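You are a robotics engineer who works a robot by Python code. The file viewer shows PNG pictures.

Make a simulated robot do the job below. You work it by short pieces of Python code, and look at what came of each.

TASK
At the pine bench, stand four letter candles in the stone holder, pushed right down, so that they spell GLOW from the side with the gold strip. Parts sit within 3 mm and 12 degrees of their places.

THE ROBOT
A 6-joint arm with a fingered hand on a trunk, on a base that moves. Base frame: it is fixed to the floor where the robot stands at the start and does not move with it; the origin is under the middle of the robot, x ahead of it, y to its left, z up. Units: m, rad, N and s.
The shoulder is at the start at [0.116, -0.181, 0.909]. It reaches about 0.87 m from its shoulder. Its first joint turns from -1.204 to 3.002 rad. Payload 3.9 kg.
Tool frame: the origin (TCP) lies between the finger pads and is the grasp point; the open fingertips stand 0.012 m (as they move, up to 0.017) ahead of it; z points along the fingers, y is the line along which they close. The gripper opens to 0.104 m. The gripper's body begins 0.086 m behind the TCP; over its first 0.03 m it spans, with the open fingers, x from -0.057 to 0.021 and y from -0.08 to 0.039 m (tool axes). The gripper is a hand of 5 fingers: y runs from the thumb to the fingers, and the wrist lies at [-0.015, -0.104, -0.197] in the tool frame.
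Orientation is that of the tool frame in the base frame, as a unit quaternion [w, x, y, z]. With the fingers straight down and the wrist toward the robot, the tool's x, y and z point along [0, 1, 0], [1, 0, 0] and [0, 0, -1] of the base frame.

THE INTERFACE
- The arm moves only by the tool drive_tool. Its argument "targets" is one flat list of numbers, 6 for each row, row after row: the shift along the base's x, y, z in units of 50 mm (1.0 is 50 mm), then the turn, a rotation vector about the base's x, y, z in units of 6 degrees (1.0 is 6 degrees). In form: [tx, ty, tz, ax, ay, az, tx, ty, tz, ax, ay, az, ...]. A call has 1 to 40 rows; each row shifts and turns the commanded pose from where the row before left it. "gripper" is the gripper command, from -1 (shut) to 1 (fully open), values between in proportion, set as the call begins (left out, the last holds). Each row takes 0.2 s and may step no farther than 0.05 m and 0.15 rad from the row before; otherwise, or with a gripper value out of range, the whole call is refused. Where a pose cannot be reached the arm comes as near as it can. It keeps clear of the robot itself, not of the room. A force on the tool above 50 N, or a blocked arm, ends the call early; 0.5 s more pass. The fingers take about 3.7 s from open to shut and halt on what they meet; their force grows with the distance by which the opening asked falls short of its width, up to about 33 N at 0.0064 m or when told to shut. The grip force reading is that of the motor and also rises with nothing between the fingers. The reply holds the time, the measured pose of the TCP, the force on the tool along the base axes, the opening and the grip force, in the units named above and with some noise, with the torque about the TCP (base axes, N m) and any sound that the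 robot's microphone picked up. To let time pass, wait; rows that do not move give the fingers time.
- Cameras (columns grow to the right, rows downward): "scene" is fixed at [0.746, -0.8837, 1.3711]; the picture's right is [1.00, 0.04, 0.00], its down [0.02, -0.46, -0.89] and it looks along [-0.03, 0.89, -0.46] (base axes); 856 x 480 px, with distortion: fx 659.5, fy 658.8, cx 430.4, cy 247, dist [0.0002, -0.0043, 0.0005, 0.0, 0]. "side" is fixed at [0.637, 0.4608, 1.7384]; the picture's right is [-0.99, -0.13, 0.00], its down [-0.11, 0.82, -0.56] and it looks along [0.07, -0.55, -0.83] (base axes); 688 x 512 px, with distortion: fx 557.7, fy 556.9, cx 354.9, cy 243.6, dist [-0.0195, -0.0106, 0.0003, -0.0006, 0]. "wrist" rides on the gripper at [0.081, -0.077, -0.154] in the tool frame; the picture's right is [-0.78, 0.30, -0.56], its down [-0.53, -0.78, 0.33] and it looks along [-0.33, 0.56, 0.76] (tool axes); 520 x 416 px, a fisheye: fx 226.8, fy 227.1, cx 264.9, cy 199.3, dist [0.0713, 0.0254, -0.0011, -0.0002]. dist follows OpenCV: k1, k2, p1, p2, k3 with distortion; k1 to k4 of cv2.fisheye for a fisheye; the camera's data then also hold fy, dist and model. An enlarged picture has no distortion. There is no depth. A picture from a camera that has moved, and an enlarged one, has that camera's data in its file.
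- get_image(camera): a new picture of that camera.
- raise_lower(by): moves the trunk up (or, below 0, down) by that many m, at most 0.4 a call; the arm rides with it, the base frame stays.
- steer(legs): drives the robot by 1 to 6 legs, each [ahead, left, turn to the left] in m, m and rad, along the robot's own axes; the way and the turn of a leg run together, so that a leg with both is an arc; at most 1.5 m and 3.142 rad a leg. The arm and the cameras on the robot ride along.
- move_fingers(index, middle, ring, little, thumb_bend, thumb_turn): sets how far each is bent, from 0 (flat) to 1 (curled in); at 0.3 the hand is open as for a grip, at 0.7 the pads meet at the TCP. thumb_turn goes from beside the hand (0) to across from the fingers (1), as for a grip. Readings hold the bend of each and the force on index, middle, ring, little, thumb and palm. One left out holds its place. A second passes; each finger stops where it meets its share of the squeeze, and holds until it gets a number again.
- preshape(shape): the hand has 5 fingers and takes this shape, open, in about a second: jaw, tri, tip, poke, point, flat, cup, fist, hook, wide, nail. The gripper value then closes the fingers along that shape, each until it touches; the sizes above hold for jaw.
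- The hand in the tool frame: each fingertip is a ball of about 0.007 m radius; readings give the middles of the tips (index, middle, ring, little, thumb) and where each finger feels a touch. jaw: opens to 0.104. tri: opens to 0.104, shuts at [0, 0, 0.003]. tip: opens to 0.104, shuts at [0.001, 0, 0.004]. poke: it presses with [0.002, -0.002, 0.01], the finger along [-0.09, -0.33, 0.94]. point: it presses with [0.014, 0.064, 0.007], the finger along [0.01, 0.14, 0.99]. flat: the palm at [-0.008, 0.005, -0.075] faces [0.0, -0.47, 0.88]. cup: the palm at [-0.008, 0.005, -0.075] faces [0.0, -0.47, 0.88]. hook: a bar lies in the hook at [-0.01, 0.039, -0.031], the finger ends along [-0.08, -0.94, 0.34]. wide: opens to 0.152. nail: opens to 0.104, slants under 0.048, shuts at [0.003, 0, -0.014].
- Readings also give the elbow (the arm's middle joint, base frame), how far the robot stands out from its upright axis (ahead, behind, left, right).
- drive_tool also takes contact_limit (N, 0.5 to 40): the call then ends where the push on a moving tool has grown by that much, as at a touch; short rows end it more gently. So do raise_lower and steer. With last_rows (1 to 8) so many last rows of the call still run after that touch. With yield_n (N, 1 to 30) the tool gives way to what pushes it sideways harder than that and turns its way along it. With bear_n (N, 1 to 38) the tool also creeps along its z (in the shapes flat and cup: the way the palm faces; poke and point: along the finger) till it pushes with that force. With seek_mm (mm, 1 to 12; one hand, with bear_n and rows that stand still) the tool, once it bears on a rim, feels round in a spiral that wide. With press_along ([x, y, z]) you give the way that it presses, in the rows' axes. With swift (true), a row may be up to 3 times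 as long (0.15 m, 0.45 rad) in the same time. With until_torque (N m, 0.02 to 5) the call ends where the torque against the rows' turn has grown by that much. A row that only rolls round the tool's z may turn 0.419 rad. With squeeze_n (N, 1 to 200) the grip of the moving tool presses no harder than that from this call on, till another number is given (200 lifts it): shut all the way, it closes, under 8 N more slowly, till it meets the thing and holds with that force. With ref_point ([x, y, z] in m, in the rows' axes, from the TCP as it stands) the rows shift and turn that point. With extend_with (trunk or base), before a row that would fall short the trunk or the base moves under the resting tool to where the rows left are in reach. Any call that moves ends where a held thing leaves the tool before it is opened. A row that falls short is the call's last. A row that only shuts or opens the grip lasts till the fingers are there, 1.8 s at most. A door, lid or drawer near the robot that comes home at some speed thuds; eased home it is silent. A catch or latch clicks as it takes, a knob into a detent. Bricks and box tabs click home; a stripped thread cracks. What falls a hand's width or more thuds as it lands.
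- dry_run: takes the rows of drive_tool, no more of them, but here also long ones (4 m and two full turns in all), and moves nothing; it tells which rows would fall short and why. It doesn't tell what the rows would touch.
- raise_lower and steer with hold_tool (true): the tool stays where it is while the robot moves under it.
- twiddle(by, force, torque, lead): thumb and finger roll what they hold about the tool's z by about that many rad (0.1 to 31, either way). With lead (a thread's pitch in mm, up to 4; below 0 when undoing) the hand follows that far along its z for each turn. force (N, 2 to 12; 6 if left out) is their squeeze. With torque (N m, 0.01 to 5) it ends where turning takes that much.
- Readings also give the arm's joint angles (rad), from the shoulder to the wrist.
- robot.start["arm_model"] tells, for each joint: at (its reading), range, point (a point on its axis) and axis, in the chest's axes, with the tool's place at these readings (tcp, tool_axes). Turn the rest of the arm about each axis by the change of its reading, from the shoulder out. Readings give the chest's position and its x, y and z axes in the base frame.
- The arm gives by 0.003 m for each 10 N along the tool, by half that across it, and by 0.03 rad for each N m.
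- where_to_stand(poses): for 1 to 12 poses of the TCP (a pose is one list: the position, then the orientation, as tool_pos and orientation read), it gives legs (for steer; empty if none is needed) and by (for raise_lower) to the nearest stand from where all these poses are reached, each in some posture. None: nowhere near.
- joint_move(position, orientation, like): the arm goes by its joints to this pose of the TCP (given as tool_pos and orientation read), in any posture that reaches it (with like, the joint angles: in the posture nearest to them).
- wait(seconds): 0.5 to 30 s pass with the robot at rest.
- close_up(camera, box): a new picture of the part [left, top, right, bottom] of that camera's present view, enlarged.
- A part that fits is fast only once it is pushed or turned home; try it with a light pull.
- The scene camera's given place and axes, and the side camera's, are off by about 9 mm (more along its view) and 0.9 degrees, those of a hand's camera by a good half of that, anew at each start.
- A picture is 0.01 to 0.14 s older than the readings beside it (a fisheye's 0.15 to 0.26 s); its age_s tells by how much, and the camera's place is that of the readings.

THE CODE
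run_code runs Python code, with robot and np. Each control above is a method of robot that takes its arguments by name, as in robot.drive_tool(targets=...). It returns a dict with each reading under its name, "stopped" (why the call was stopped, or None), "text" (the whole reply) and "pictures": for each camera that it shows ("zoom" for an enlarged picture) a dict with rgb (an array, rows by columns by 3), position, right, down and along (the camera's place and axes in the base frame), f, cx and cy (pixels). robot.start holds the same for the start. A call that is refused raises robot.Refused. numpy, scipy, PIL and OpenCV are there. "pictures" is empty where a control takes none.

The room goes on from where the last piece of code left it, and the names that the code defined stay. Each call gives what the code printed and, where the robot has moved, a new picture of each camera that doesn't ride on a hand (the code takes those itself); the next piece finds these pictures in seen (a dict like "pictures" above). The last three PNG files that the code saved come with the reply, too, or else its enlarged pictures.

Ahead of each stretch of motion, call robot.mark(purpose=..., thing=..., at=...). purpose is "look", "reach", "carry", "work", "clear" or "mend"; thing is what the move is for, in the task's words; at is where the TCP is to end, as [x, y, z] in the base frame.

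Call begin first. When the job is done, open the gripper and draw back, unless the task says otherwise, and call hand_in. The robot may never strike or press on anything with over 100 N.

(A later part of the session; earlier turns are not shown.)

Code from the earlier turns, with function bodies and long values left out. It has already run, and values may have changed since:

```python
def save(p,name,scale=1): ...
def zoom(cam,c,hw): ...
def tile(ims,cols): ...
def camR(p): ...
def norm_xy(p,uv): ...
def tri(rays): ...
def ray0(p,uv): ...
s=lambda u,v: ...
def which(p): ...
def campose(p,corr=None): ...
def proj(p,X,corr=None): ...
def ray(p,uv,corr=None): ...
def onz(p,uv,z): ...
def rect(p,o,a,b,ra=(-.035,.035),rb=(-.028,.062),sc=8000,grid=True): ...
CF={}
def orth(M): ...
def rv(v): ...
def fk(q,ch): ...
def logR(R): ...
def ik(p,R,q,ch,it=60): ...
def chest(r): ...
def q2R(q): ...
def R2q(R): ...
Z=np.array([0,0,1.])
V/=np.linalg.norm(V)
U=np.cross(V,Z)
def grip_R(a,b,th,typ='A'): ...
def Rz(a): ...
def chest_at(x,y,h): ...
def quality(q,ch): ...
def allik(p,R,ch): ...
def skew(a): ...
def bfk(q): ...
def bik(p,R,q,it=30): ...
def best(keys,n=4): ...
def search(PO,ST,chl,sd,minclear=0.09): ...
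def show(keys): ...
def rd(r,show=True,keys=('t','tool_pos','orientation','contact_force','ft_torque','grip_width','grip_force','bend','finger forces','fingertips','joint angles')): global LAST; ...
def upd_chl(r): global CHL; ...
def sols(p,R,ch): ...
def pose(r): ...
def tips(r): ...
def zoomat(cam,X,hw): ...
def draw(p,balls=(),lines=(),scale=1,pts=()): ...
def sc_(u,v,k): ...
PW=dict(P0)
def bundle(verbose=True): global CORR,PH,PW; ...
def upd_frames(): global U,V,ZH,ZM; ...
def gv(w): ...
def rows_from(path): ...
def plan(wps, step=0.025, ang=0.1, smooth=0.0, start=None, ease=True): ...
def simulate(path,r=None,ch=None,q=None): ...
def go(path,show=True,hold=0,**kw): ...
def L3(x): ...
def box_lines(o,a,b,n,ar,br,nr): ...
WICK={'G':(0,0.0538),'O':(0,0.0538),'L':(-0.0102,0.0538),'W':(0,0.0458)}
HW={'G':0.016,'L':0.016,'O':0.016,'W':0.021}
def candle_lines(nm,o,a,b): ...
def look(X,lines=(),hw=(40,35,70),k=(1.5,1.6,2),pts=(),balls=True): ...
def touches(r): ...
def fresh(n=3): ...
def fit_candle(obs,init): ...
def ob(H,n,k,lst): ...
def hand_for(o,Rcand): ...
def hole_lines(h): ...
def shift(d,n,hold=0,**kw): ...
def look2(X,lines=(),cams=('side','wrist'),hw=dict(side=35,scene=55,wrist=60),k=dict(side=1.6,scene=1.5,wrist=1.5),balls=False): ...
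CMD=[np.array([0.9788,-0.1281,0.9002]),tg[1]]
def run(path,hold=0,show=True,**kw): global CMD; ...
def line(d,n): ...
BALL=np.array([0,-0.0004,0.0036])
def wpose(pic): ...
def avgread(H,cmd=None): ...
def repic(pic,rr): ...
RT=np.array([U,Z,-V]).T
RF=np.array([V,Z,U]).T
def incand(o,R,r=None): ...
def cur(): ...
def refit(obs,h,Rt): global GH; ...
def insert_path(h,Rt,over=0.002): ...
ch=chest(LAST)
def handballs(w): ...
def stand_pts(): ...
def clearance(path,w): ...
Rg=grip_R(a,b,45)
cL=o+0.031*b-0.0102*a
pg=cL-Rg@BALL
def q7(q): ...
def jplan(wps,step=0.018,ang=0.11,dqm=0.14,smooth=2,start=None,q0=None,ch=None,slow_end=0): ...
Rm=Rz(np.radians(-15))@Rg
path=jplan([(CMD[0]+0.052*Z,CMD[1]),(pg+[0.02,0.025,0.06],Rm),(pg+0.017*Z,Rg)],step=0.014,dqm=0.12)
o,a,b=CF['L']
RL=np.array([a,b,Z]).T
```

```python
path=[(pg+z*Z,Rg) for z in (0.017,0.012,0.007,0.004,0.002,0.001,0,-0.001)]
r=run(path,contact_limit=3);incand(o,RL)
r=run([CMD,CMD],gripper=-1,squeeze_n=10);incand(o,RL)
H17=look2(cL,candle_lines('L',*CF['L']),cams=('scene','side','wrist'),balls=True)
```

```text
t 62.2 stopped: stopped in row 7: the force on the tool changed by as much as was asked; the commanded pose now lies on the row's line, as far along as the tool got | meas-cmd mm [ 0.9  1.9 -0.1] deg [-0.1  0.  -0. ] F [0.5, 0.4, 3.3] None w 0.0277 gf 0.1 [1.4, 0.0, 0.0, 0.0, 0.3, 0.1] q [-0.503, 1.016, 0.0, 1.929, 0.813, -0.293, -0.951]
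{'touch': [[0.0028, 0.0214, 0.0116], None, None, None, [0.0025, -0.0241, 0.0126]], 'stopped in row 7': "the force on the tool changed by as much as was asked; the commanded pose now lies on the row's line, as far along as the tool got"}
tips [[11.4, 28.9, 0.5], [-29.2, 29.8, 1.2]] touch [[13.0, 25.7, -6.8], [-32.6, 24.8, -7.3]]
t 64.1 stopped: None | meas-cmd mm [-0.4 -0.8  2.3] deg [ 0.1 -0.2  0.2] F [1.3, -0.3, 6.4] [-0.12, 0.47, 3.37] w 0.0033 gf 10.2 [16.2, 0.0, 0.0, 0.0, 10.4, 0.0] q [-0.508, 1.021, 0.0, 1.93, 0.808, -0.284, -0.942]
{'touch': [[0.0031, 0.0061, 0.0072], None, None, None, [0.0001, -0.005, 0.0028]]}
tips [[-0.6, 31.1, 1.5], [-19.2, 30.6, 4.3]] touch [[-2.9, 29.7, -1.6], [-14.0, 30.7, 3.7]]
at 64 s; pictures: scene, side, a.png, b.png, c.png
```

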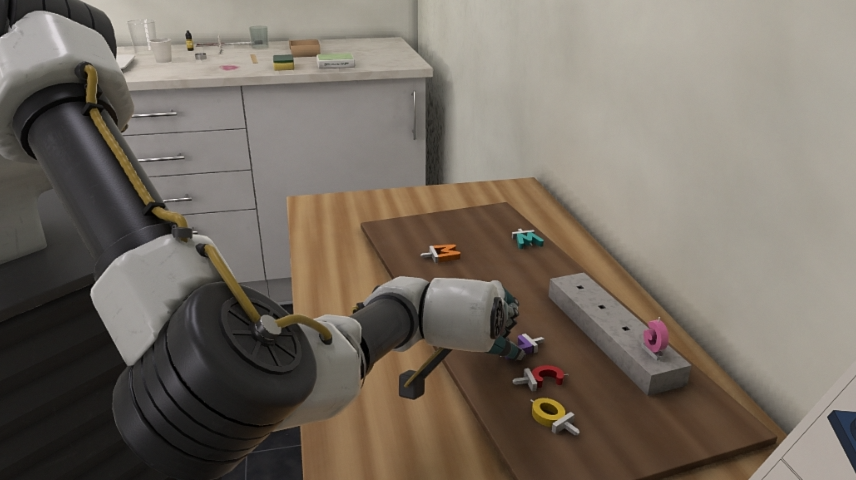

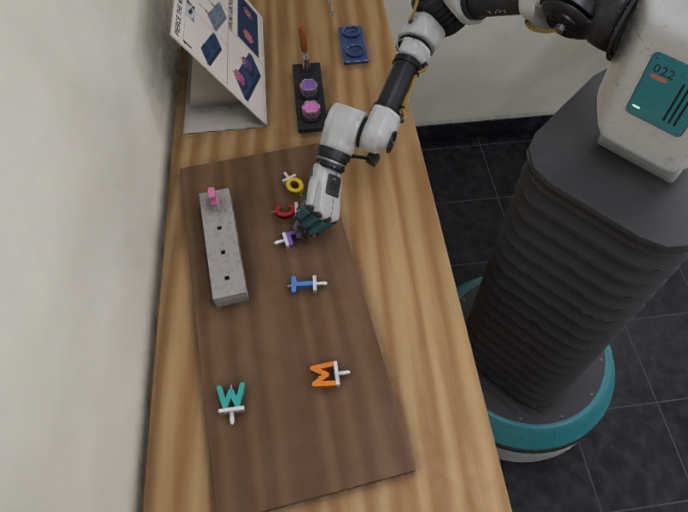

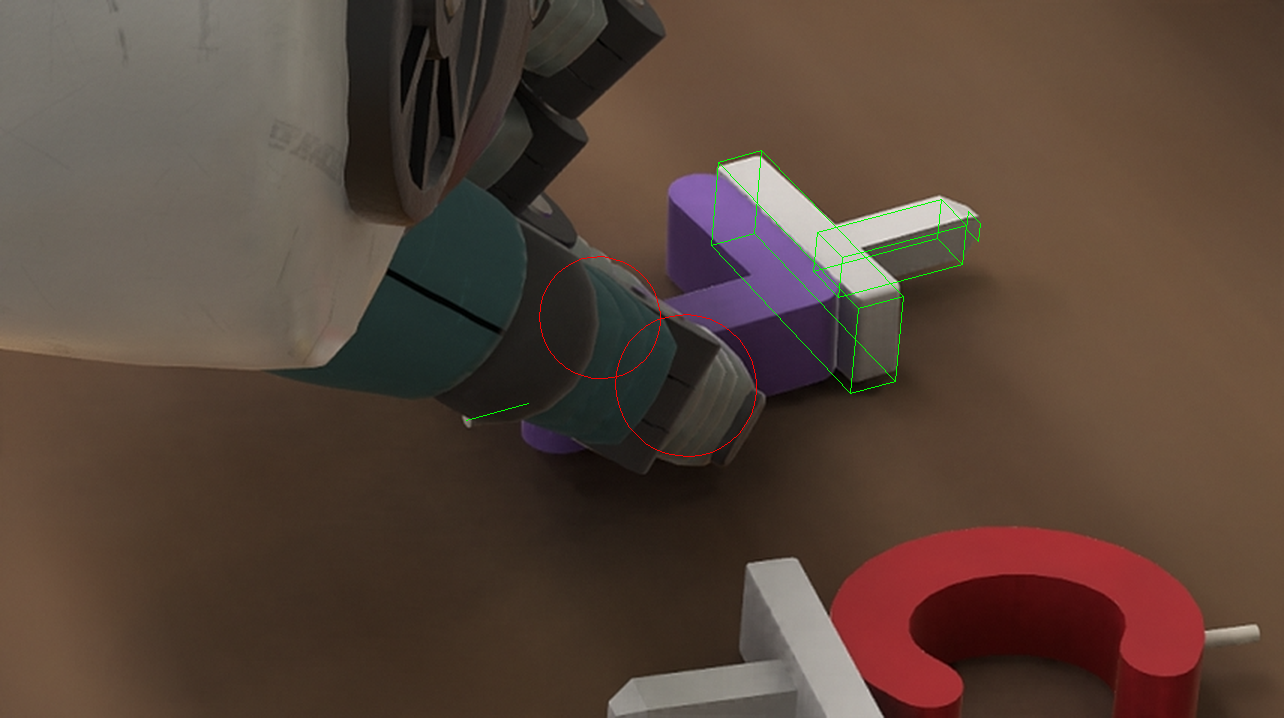

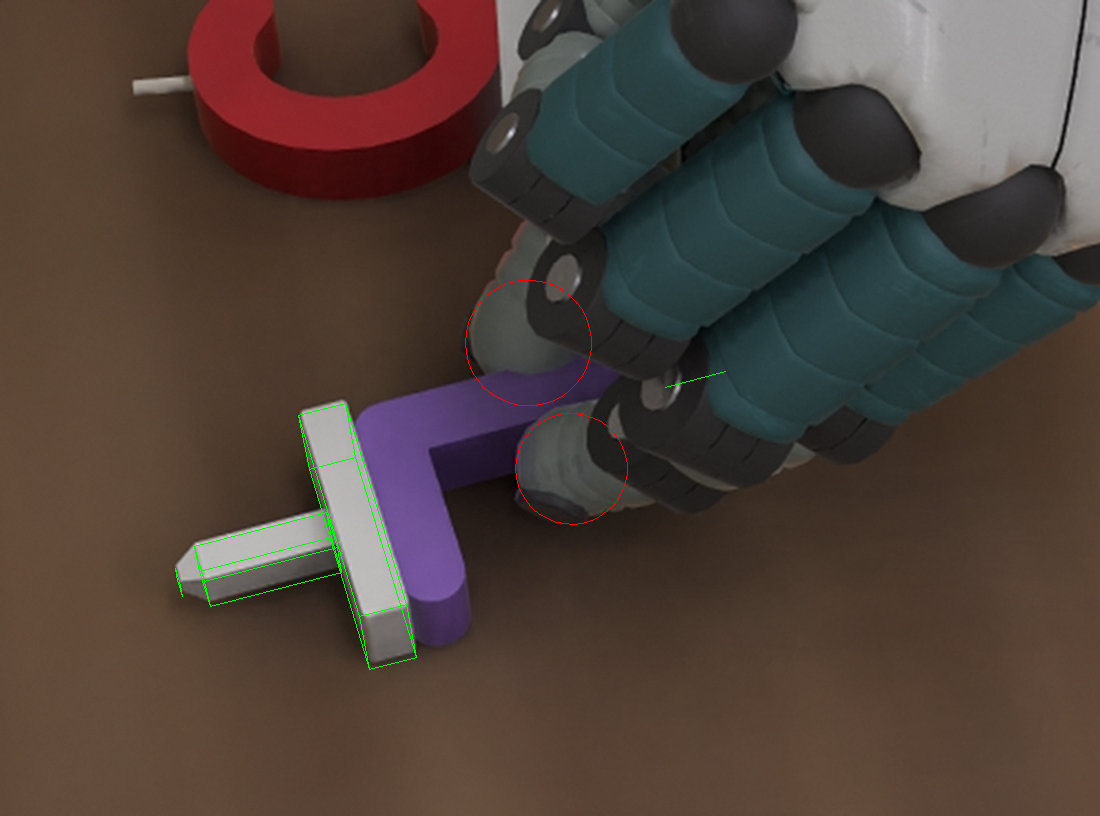

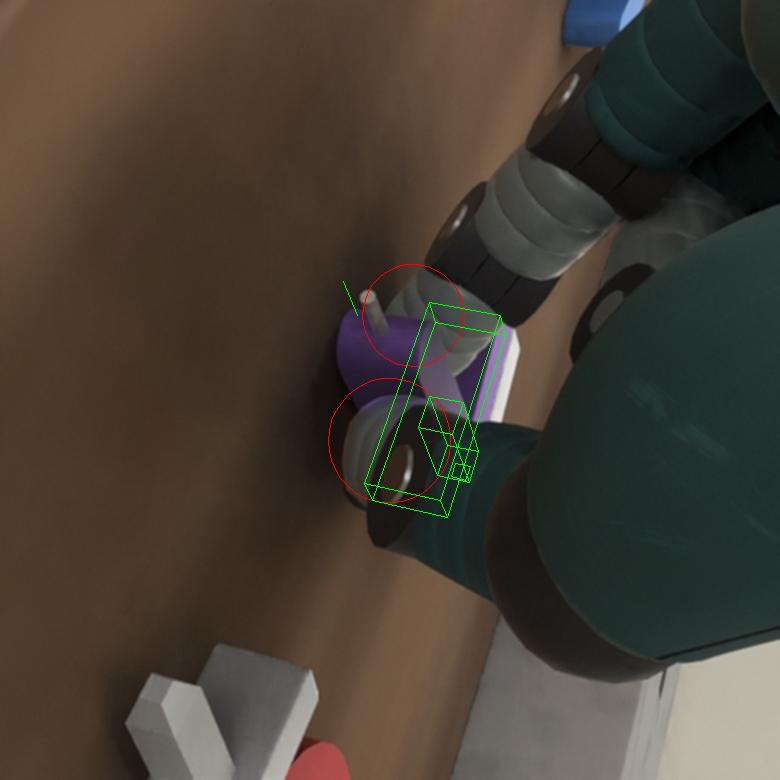

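```python
CMD=[np.array([pg[0],pg[1],0.8428]),Rg]
robot.mark(purpose='carry',thing='letter candle L',at=L3(PW['h4']+0.035*Z-0.01*U))
r=run([(CMD[0]+z*Z,Rg) for z in (0,0.004,0.01,0.018)])
GH=(Rg.T@(o-np.array([pg[0],pg[1],0.8445])),Rg.T@RL);oc,Rc=cur();incand(oc,Rc)
H18=look2(oc+0.025*b,candle_lines('L',oc,a,b),cams=('scene','side','wrist'))
```

```text
t 65.3 stopped: None | meas-cmd mm [-0.7  1.   0.2] deg [-0.2 -0.  -0. ] F [0.3, -0.2, 0.5] None w 0.0017 gf 4.1 [5.5, 0.0, 0.1, 0.0, 5.4, 0.0] q [-0.567, 1.105, 0.0, 1.955, 0.656, -0.232, -0.723]
{'touch': [[0.0009, 0.0025, 0.0049], None, None, None, [0.0005, -0.0045, 0.0022]]}
tips [[-0.5, 30.6, 2.0], [-19.0, 30.8, 3.9]] touch [[-6.1, 30.9, 1.9], [-13.1, 32.5, 4.1]]
at 65 s; pictures: scene, side, a.png, b.png, c.png
```

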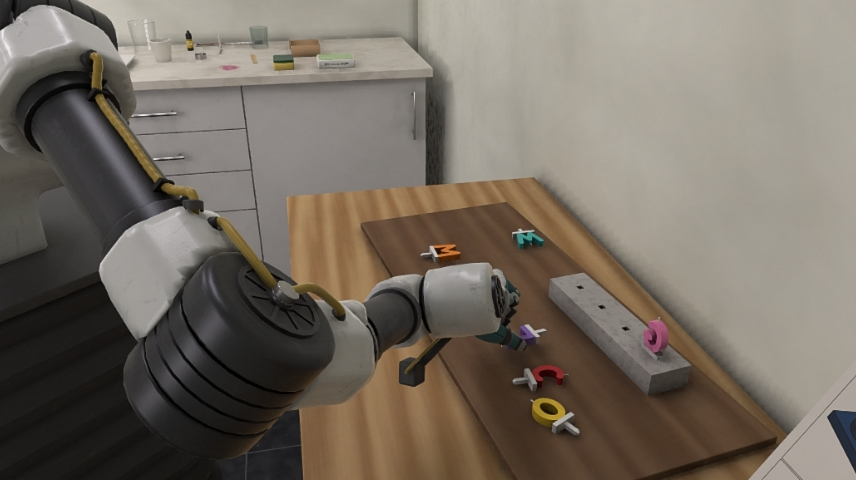

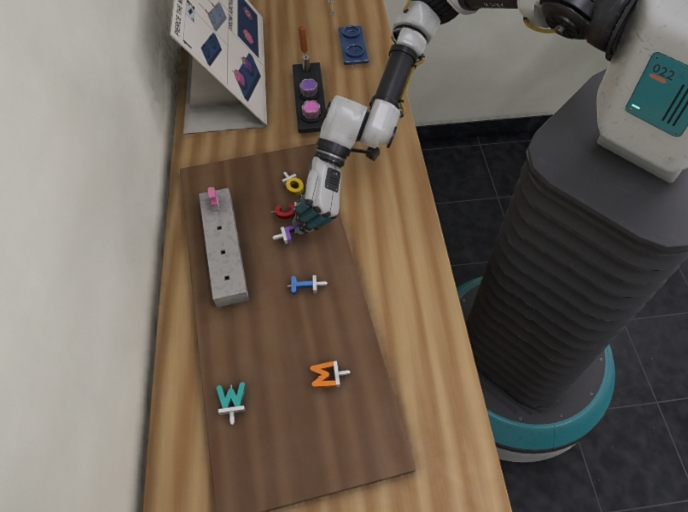

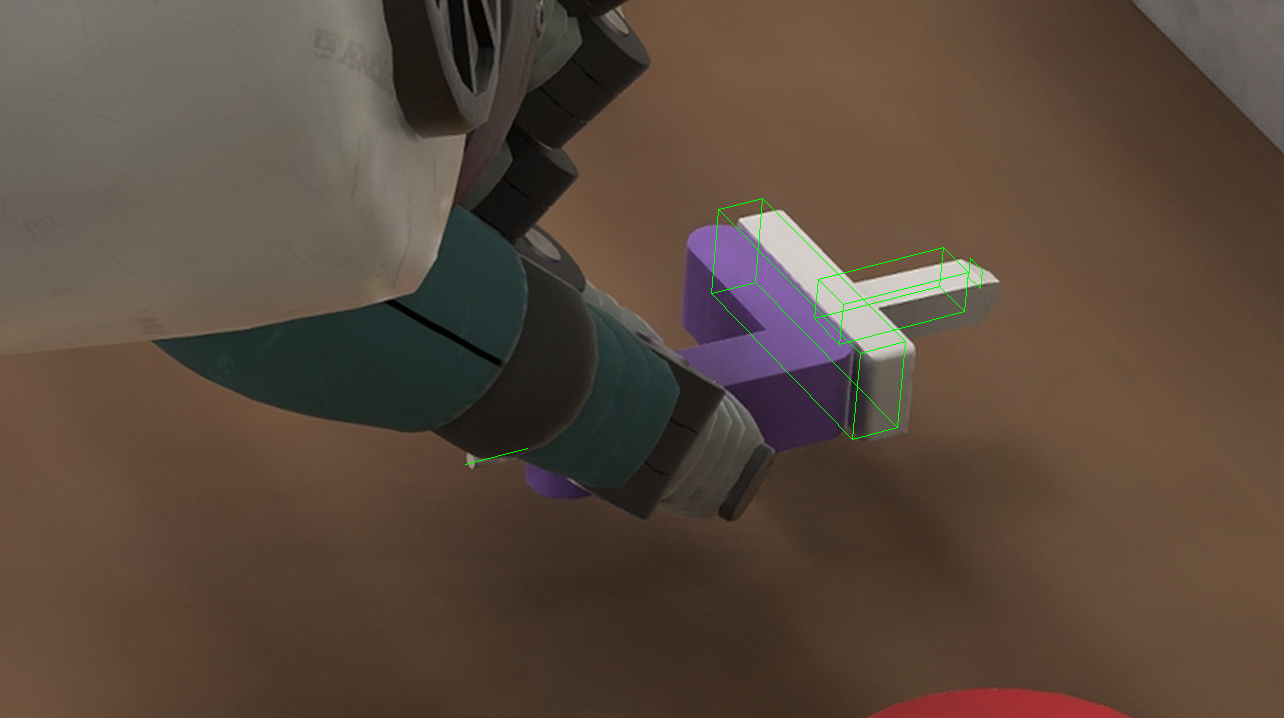

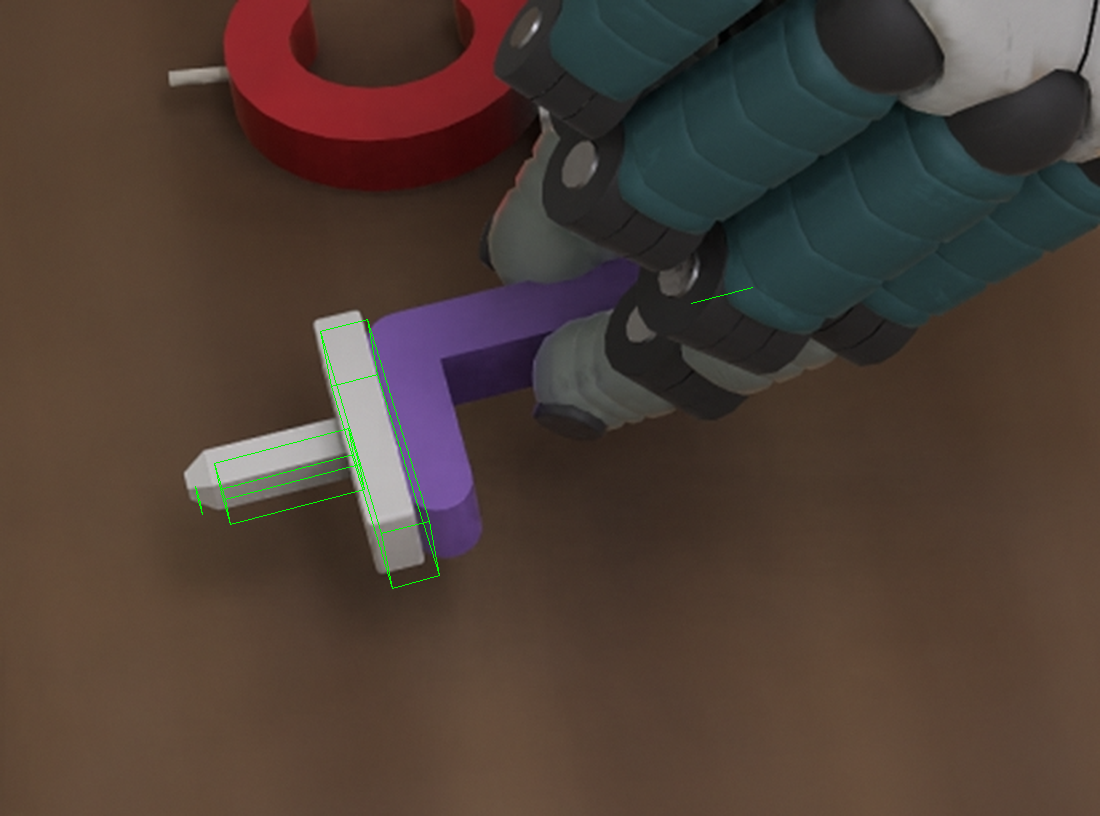

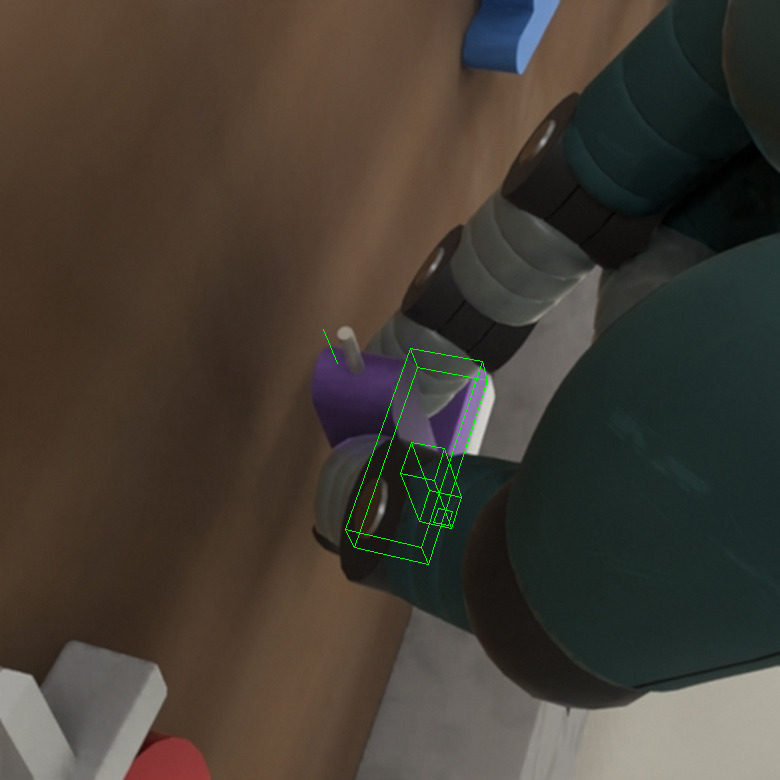

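```python
obs=ob(H18,'a',1.5,[((16,6,6),(738,218)),((16,0,6),(782,208)),((-16,6,6),(871,359)),((-16,0,6),(916,347)),((-16,6,-6),(863,444)),((-16,0,-6),(908,432)),((0,-20,0),(997,293)),((-10.2,54,0),(470,461))])+ob(H18,'b',1.6,[((-16,0,6),(313,320)),((-16,6,6),(361,309)),((16,0,6),(367,525)),((16,6,6),(415,514)),((16,0,-6),(377,575)),((16,6,-6),(425,564)),((0,-20,0),(188,484))])
oc,Rc=refit(obs,'h4',RL)
def cclear(path,nm):
    m=np.array([[0,-0.02,0],[HW[nm],0,0.006],[-HW[nm],0,0.006],[HW[nm],0,-0.006],[-HW[nm],0,-0.006],[*WICK[nm],0],[HW[nm],0.03,-0.006],[-HW[nm],0.03,-0.006]]);SP=stand_pts();out=[]
    for p,R in path:
        X=p+R@GH[0]+m@(R@GH[1]).T
        l=np.abs((X-(PW['h1']+PW['h4'])/2+0.016*Z)@np.array([U,V,Z]).T)-[0.03,0.125,0.016]
        out.append([np.linalg.norm(np.maximum(l,0),axis=1).min(),X[:,2].min()-ZM,np.linalg.norm(X[:,None]-SP,axis=2).min()])
    print('held candle: holder/mat/others mm\n',(np.array(out).T*1000).round(0).astype(int))
tg=hand_for(PW['h4']+0.028*Z,RT)
path=jplan([(pg+[0.02,0.05,0.08],Rm),(tg[0]+0.028*Z,tg[1]),tg],step=0.014,dqm=0.12)
simulate(path);clearance(path,0.004);cclear(path,'L');print(robot.dry_run(targets=rows_from(path))['text'])
```

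```text
fit res mm [0.13 0.04 0.1  0.23 0.3  0.52 0.64 0.27 0.34 0.34 0.09 0.08 0.31 0.26 0.06]
origin (U,V,Z) mm [-116.2  -73.6   -9.3] tip [-96.2 -73.2  -9.5] rot [ 0.8  1.6 -2.1]
tips [[0.6, 31.5, 1.7], [-17.9, 31.0, 3.0]] touch [[-5.0, 31.6, 1.4], [-12.1, 33.0, 3.4]]
rows 28 max err 0.0000 minsv 0.034 margin 0.49 min z of joints [1.036 1.031 1.011 0.98 ] max nb [0.519 0.608 0.806 0.836] end q [ 0.26  0.73  0.    1.48  0.94 -0.78  0.72] max dq 0.09
clear mm: {'candles': (np.float64(70.1), (28, 9)), 'holder': (np.float64(49.9), (17, 16)), 'mat': (np.float64(25.8), (0, 18)), 'wall': (np.float64(107.8), (26, 3))}
held candle: holder/mat/others mm
 [[ 66  64  59  53  49  49  52  55  52  45  38  32  27  23  19  17  15  14  14  14  16  18  21  26  30  30  22  12   8]
 [ 16  18  24  34  44  54  66  73  73  68  64  60  57  54  51  48  46  45  45  46  47  50  53  57  61  61  53  44  40]
 [125 124 123 123 122 121 121 120 116 112 108 106 105 105 106 108 110 113 117 122 126 131 136 142 147 151 152 152 151]]
every row is in reach
fingertips at the last pose, as now bent (base frame): [[0.937, -0.016, 0.923], [0.943, -0.067, 0.961], [0.947, -0.083, 0.954], [0.951, -0.095, 0.95], [0.92, -0.024, 0.923]]
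at 65 s; pictures: scene, side
```

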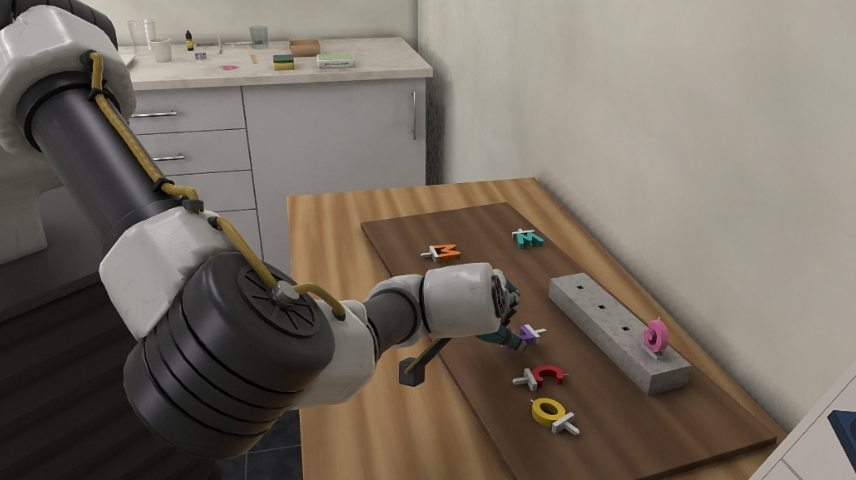

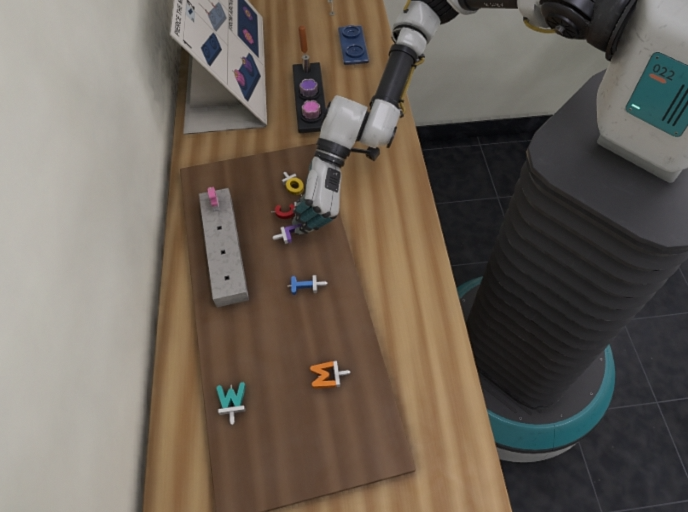

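```python
def unsag(path):
    z=np.array([p[2] for p,R in path]);n=len(z);zz=z.copy()
    for i in range(n):
        for j in range(i+2,n): zz[i:j+1]=np.maximum(zz[i:j+1],np.linspace(z[i],z[j],j-i+1))
    return [(np.array([p[0],p[1],h]),R) for (p,R),h in zip(path,zz)]
def ok(path):
    t=robot.dry_run(targets=rows_from(path))['text'].split('\n')[0];print(t);return t.startswith('every row')
path=unsag(path);o_=simulate(path);cclear(path,'L')
assert ok(path) and min(x[2] for x in o_)>0.03
r=run(path,hold=2);oc,Rc=cur()
H19=look2(oc+0.008*Z,candle_lines('L',oc,Rc[:,0],Rc[:,1])+hole_lines('h4'),cams=('scene','side','wrist'),hw=dict(side=38,scene=60,wrist=65))
```

```text
rows 28 max err 0.0001 minsv 0.031 margin 0.49 min z of joints [1.036 1.031 1.011 0.98 ] max nb [0.519 0.608 0.806 0.836] end q [ 0.26  0.73  0.    1.48  0.94 -0.78  0.72] max dq 0.10
held candle: holder/mat/others mm
 [[ 66  64  59  54  51  50  52  55  52  49  45  43  40  37  36  34  32  31  30  29  28  28  28  29  30  30  23  15   8]
 [ 16  24  32  40  49  57  66  73  73  72  71  71  70  69  67  65  64  62  61  60  60  60  60  60  61  61  54  47  40]
 [125 124 123 122 121 121 121 120 116 112 109 107 106 105 106 107 110 113 117 121 126 132 137 142 147 151 152 152 151]]
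every row is in reach
t 71.9 stopped: None | meas-cmd mm [-0.1 -0.5 -1. ] deg [-0.2  0.2  0.3] F [-0.6, -0.4, -0.5] [0.05, 0.18, 0.1] w 0.0017 gf 4.6 [5.4, 0.0, 0.1, 0.1, 5.4, 0.0] q [0.243, 0.747, 0.0, 1.503, 0.946, -0.773, 0.737]
{'touch': [[0.0008, 0.0033, 0.0051], None, None, None, [-0.0002, -0.0049, 0.0034]]}
at 72 s; pictures: scene, side, a.png, b.png, c.png
```

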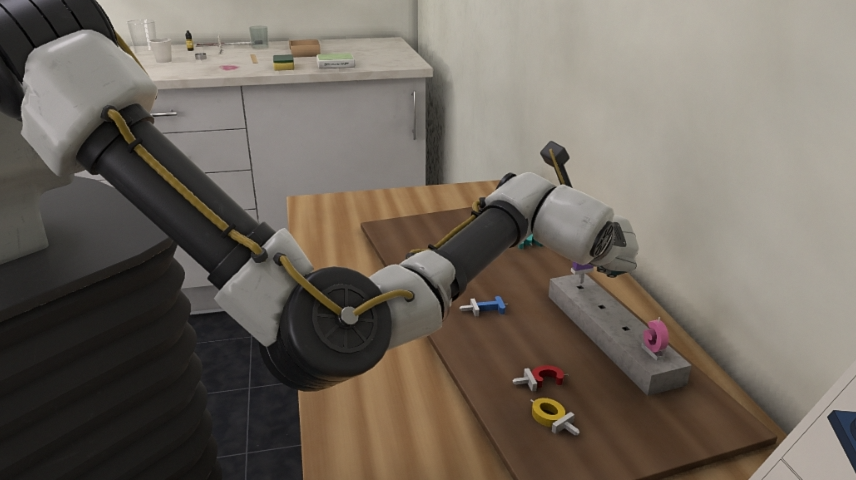

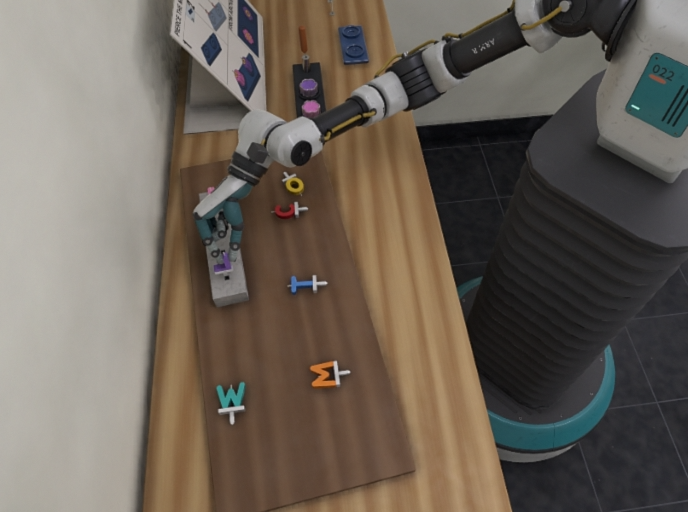

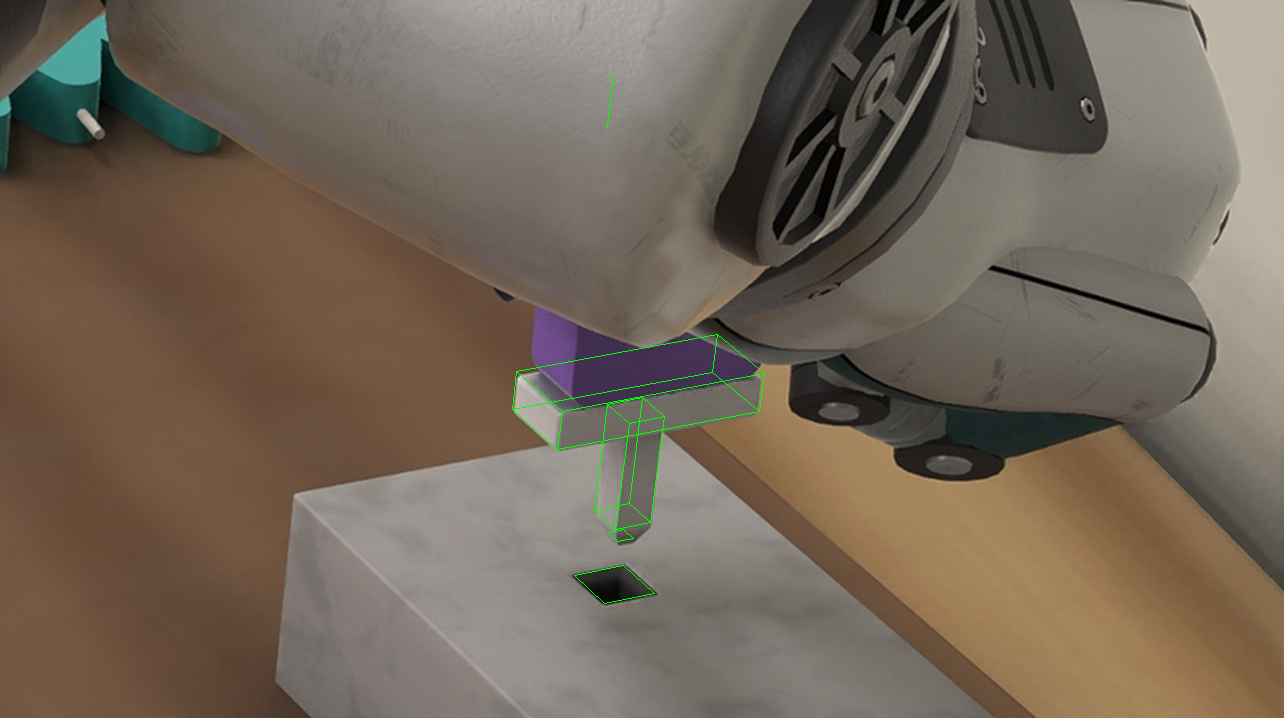

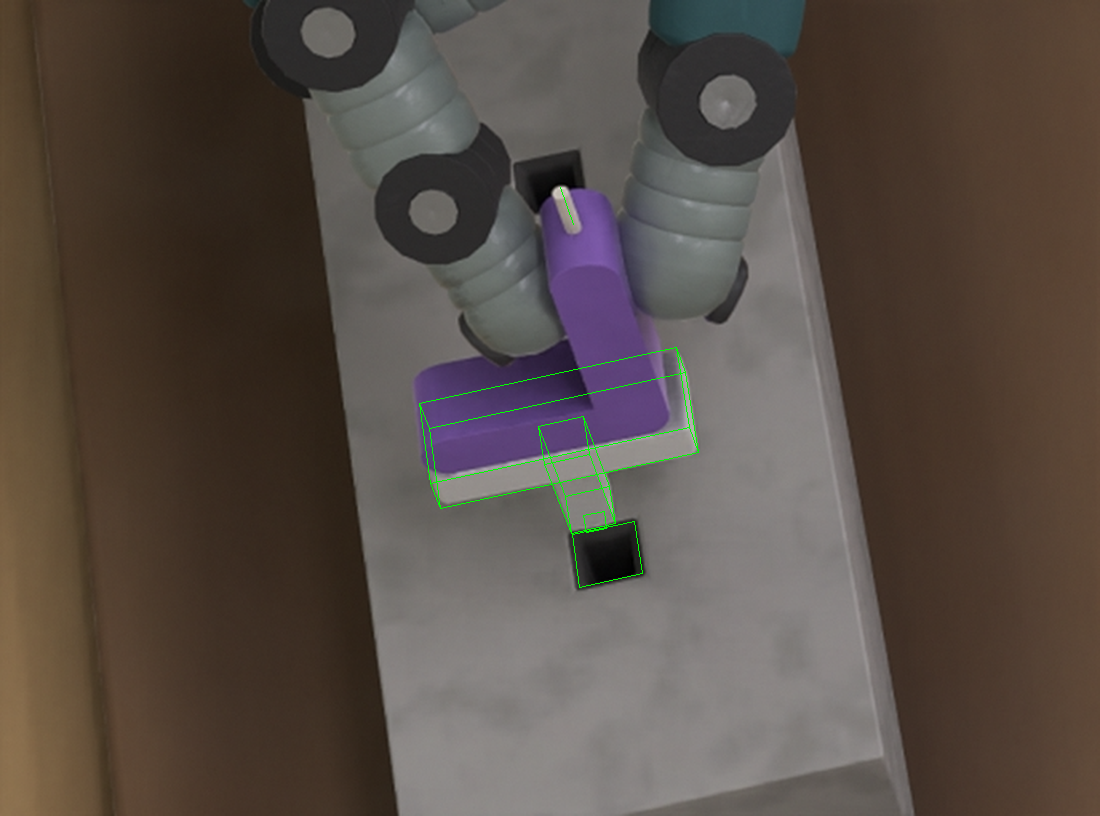

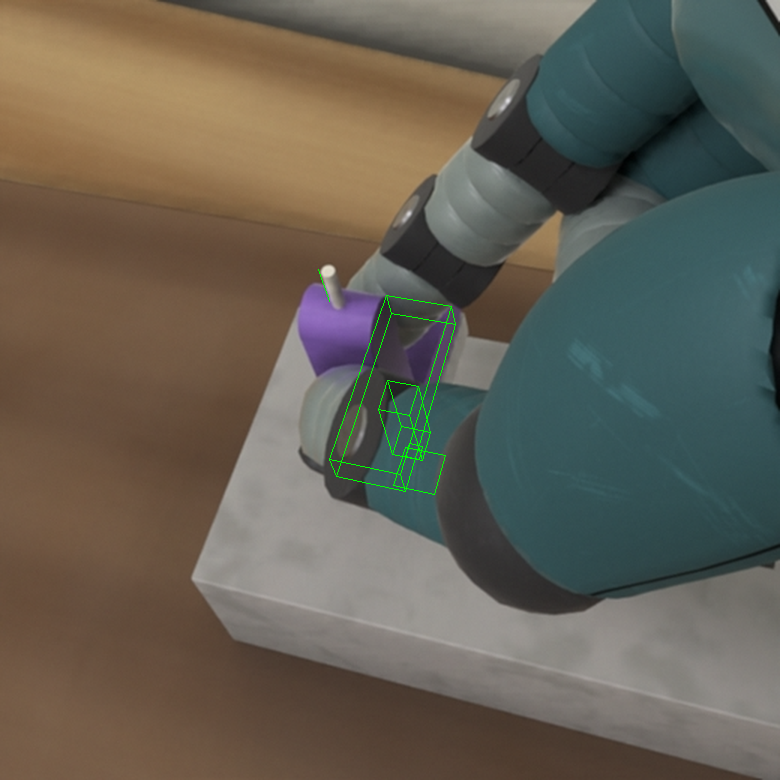

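```python
r=run([CMD]+[hand_for(PW['h4']+z*Z,RT) for z in np.linspace(0.025,0.001,10)],contact_limit=3)
assert not r['stopped']
Rrg=grip_R(-V,Z,80);stem=PW['h4']-0.0102*U;prg=stem+0.038*Z-Rrg@np.array([0.0005,-0.002,0.0033])
Rm2=grip_R(Rz(np.radians(-15))@U,Z,60)
path=plan([(stem+0.036*Z-Rm2@BALL,Rm2),(prg,Rrg)],step=0.01,ang=0.12,smooth=2,start=CMD);simulate(path);clearance(path,0.032);assert ok(path)
robot.mark(purpose='reach',thing='letter candle L, by its faces, to turn it toward the gold strip',at=L3(prg))
r=run([path[0]]*3+path,hold=1,gripper=gv(0.032));incand(PW['h4'],RT)
H20=look2(PW['h4']+0.025*Z,candle_lines('L',PW['h4'],U,Z),cams=('scene','wrist'),balls=True)
```

```text
t 74.4 stopped: None | meas-cmd mm [ 0.8  0.7 -0.8] deg [-0.2  0.2  0.3] F [-0.7, -0.2, 0.4] None w 0.0017 gf 4.6 [5.5, 0.1, 0.0, 0.0, 5.4, 0.0] q [0.246, 0.705, 0.0, 1.438, 0.958, -0.737, 0.667]
{'touch': [[0.0016, 0.0031, 0.005], None, None, None, [0.0006, -0.005, 0.0036]]}
rows 17 max err 0.0001 minsv 0.064 margin 0.33 min z of joints [0.996 0.998 1.026 0.996] max nb [0.55  0.631 0.831 0.843] end q [ 0.96  0.16  0.    0.59 -0.56 -1.68  2.05] max dq 0.19
clear mm: {'candles': (np.float64(53.8), (0, 11)), 'holder': (np.float64(23.7), (0, 17)), 'mat': (np.float64(55.9), (0, 7)), 'wall': (np.float64(87.9), (17, 15))}
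every row is in reach
t 79.6 stopped: None | meas-cmd mm [-0.3  1.9 -1.7] deg [ 0.1 -0.   0.2] F [0.9, 0.1, 0.5] None w 0.031 gf 0.1 [0.1, 0.0, 0.0, 0.0, 0.0, 0.0] q [0.932, 0.155, 0.0, 0.648, -0.56, -1.7, 2.039]
tips [[-10.0, 34.9, 23.0], [-10.3, 36.3, -24.0]] touch None
at 80 s; pictures: scene, side, a.png, c.png
```

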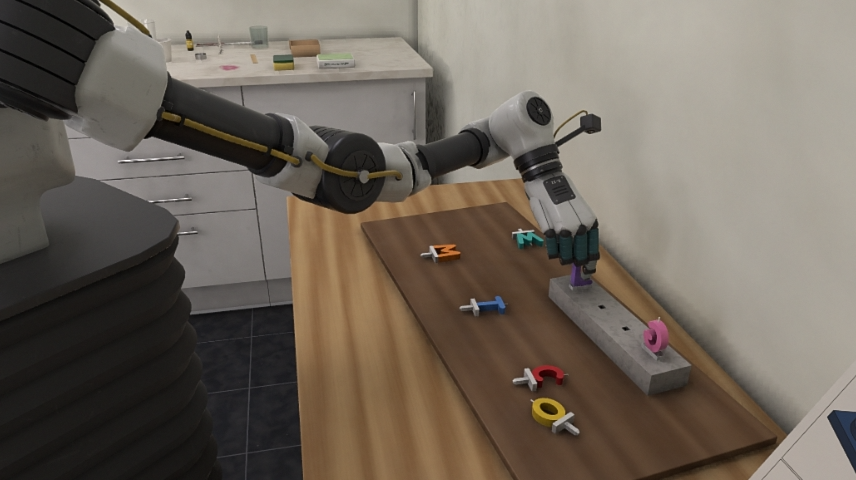

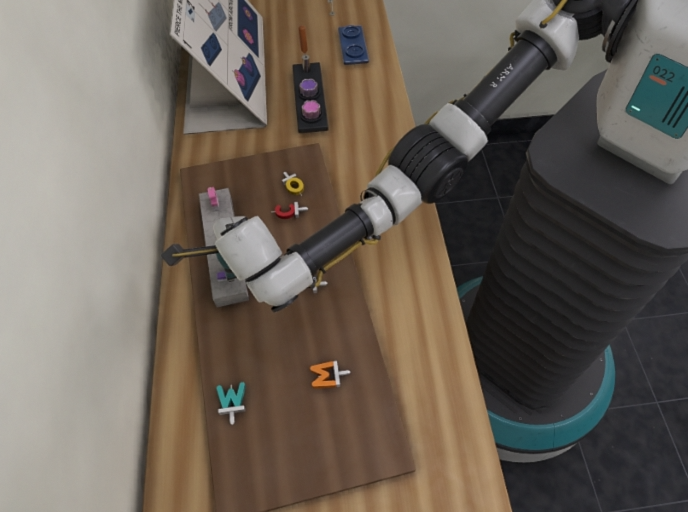

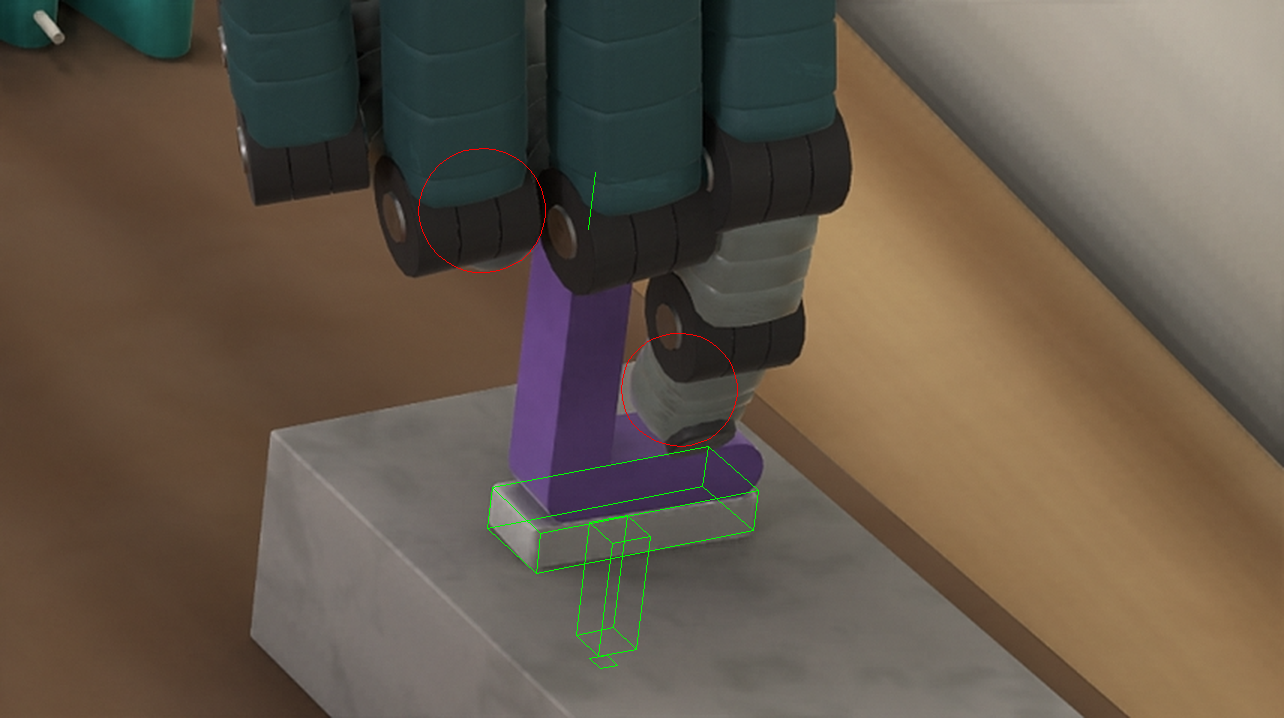

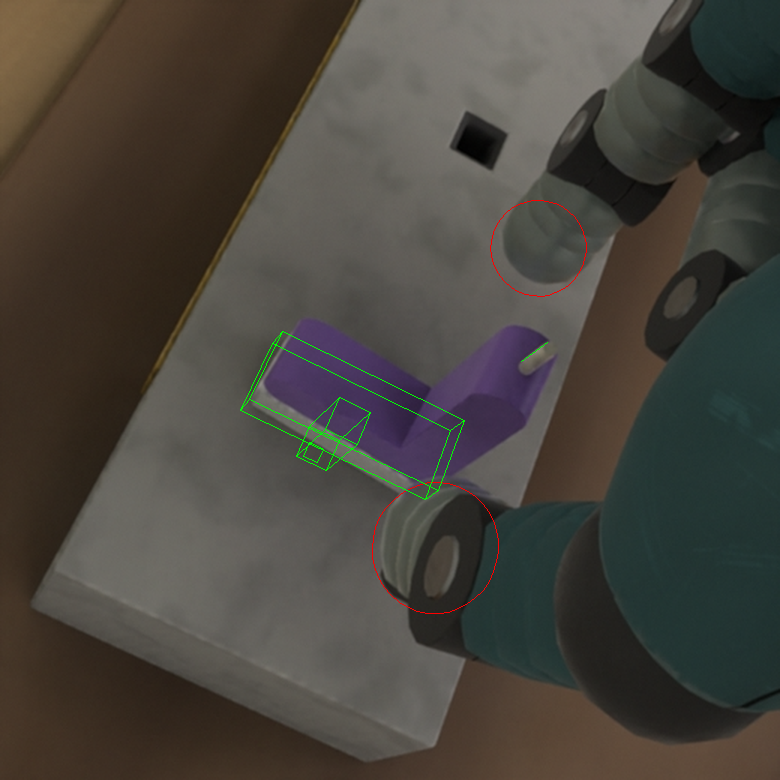

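```python
r=run([CMD,CMD],gripper=-1,squeeze_n=12);incand(PW['h4'],RT)
GH=(CMD[1].T@(PW['h4']+0.002*Z-CMD[0]),CMD[1].T@RT)
tg=hand_for(PW['h2']+0.029*Z+0.001*U+0.001*V,RF)
mid=hand_for((PW['h4']+PW['h2'])/2+0.043*Z,Rz(np.pi/4)@RT)
path=plan([(CMD[0]+0.034*Z,CMD[1]),mid,tg],step=0.008,ang=0.12,smooth=1.2,start=CMD);simulate(path);clearance(path+[hand_for(PW['h2']-0.003*Z,RF)],0.007);cclear(path,'L');ok(path)
print(np.array([(p+R@GH[0]-PW['h4'])@RT*1000 for p,R in path[:8]]).round(1))
H21=look2(PW['h4']+0.025*Z,candle_lines('L',PW['h4'],U,Z),cams=('wrist',))
```

```text
t 81.3 stopped: None | meas-cmd mm [-0.2  2.1 -1.5] deg [ 0.1 -0.   0.2] F [0.7, -0.7, 0.4] [0.0, -0.06, 0.05] w 0.0072 gf 12.5 [10.7, 0.0, 0.1, 0.0, 10.6, 0.0] q [0.932, 0.155, 0.0, 0.646, -0.56, -1.7, 2.039]
{'touch': [[0.0005, 0.0054, 0.0035], None, None, None, [-0.0001, -0.0064, 0.0038]]}
tips [[-9.0, 35.6, 9.0], [-10.1, 36.0, -13.4]] touch [[-9.5, 36.3, 5.4], [-10.1, 35.9, -6.4]]
rows 22 max err 0.0001 minsv 0.067 margin 0.24 min z of joints [1.024 1.033 1.097 1.054] max nb [0.551 0.635 0.831 0.861] end q [ 0.34  0.82  0.    1.44  0.63 -1.16  0.55] max dq 0.11
clear mm: {'candles': (np.float64(11.6), (23, 7)), 'holder': (np.float64(24.8), (23, 17)), 'mat': (np.float64(70.0), (23, 18)), 'wall': (np.float64(79.1), (22, 3))}
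held candle: holder/mat/others mm
 [[  0   0   0   0   8  15  17  18  18  19  20  21  22  23  22  20  19  17  15  13  12  10   9]
 [ 14  17  24  32  40  46  48  49  50  51  52  52  53  54  54  52  50  48  47  45  43  41  41]
 [153 152 152 152 151 150 144 136 128 120 112 104  96  88  81  74  66  58  51  44  36  29  26]]
every row is in reach
[[-0.   2.   0. ]
 [-0.   5.3 -0. ]
 [-0.  12.8 -0. ]
 [-0.  20.4 -0. ]
 [ 0.  28.   0. ]
 [ 0.1 34.7  1.3]
 [ 0.3 36.8  6.6]
 [ 0.5 37.7 13.5]]
at 81 s; pictures: scene, side, c.png
```

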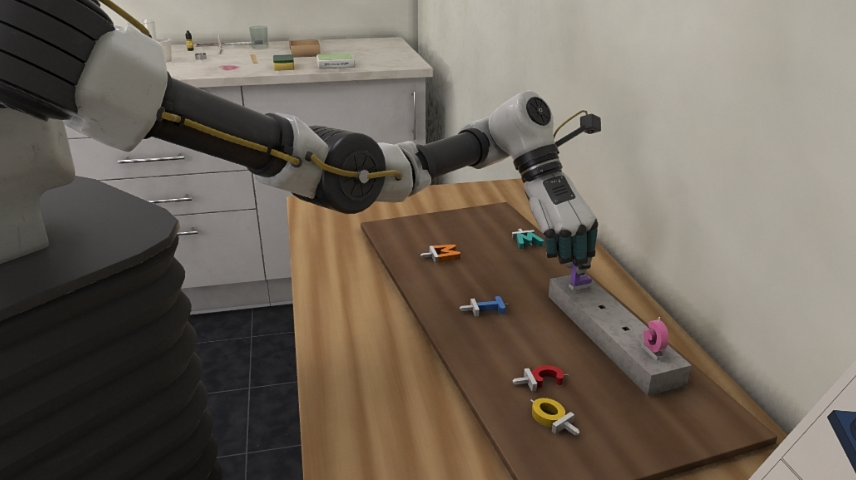

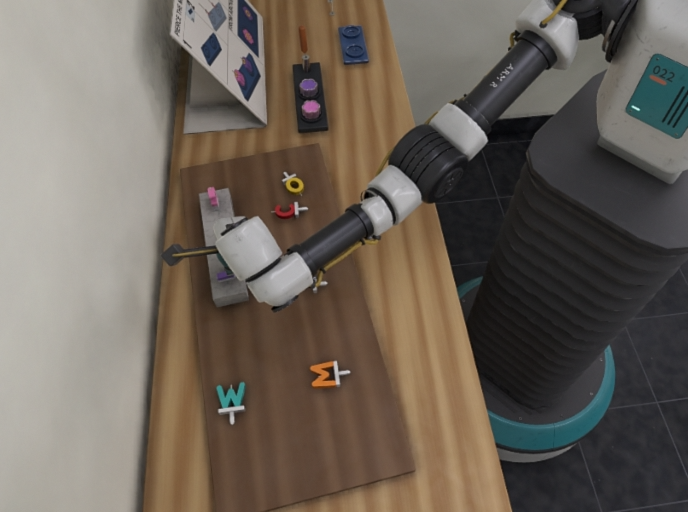

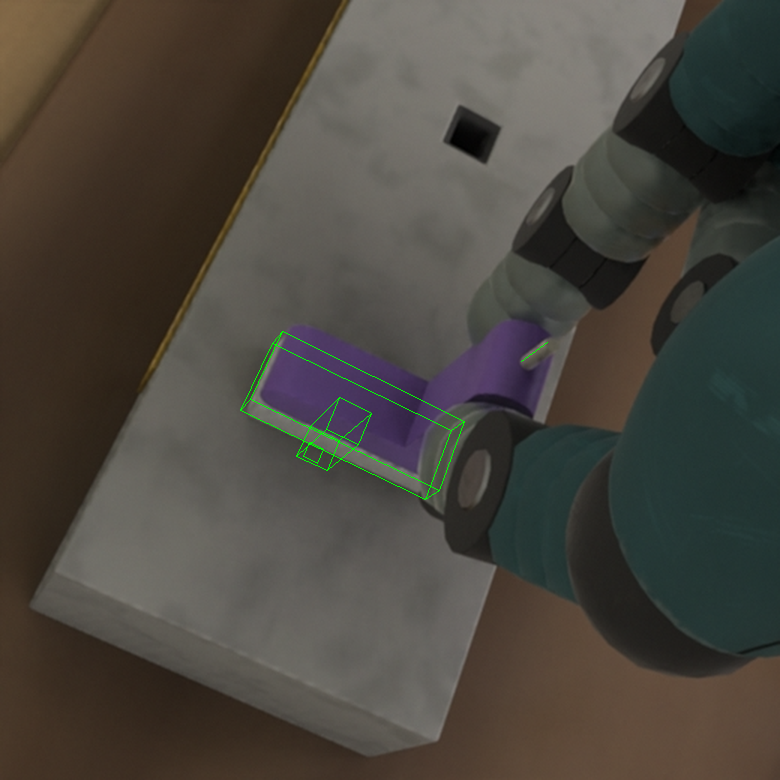

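```python
robot.mark(purpose='carry',thing='letter candle L',at=L3(hand_for(PW['h2'],RF)[0]))
r=run(path,hold=2);oc,Rc=cur()
H22=look2(oc+0.02*Z-0.015*V,candle_lines('L',oc,Rc[:,0],Rc[:,1])+hole_lines('h2'),cams=('scene','side','wrist'),hw=dict(side=40,scene=85,wrist=65))
```

```text
t 86.3 stopped: None | meas-cmd mm [ 0.5  0.3 -0.9] deg [ 0.3  0.2 -0. ] F [1.0, 0.3, 0.0] [0.15, 0.66, -0.23] w 0.0065 gf 12.1 [11.3, 0.0, 0.0, 0.0, 11.3, 0.0] q [0.33, 0.831, 0.0, 1.463, 0.634, -1.159, 0.569]
{'touch': [[0.0013, 0.0047, 0.0042], None, None, None, [0.0001, -0.0077, 0.0039]]}
at 86 s; pictures: scene, side, a.png, b.png, c.png
```

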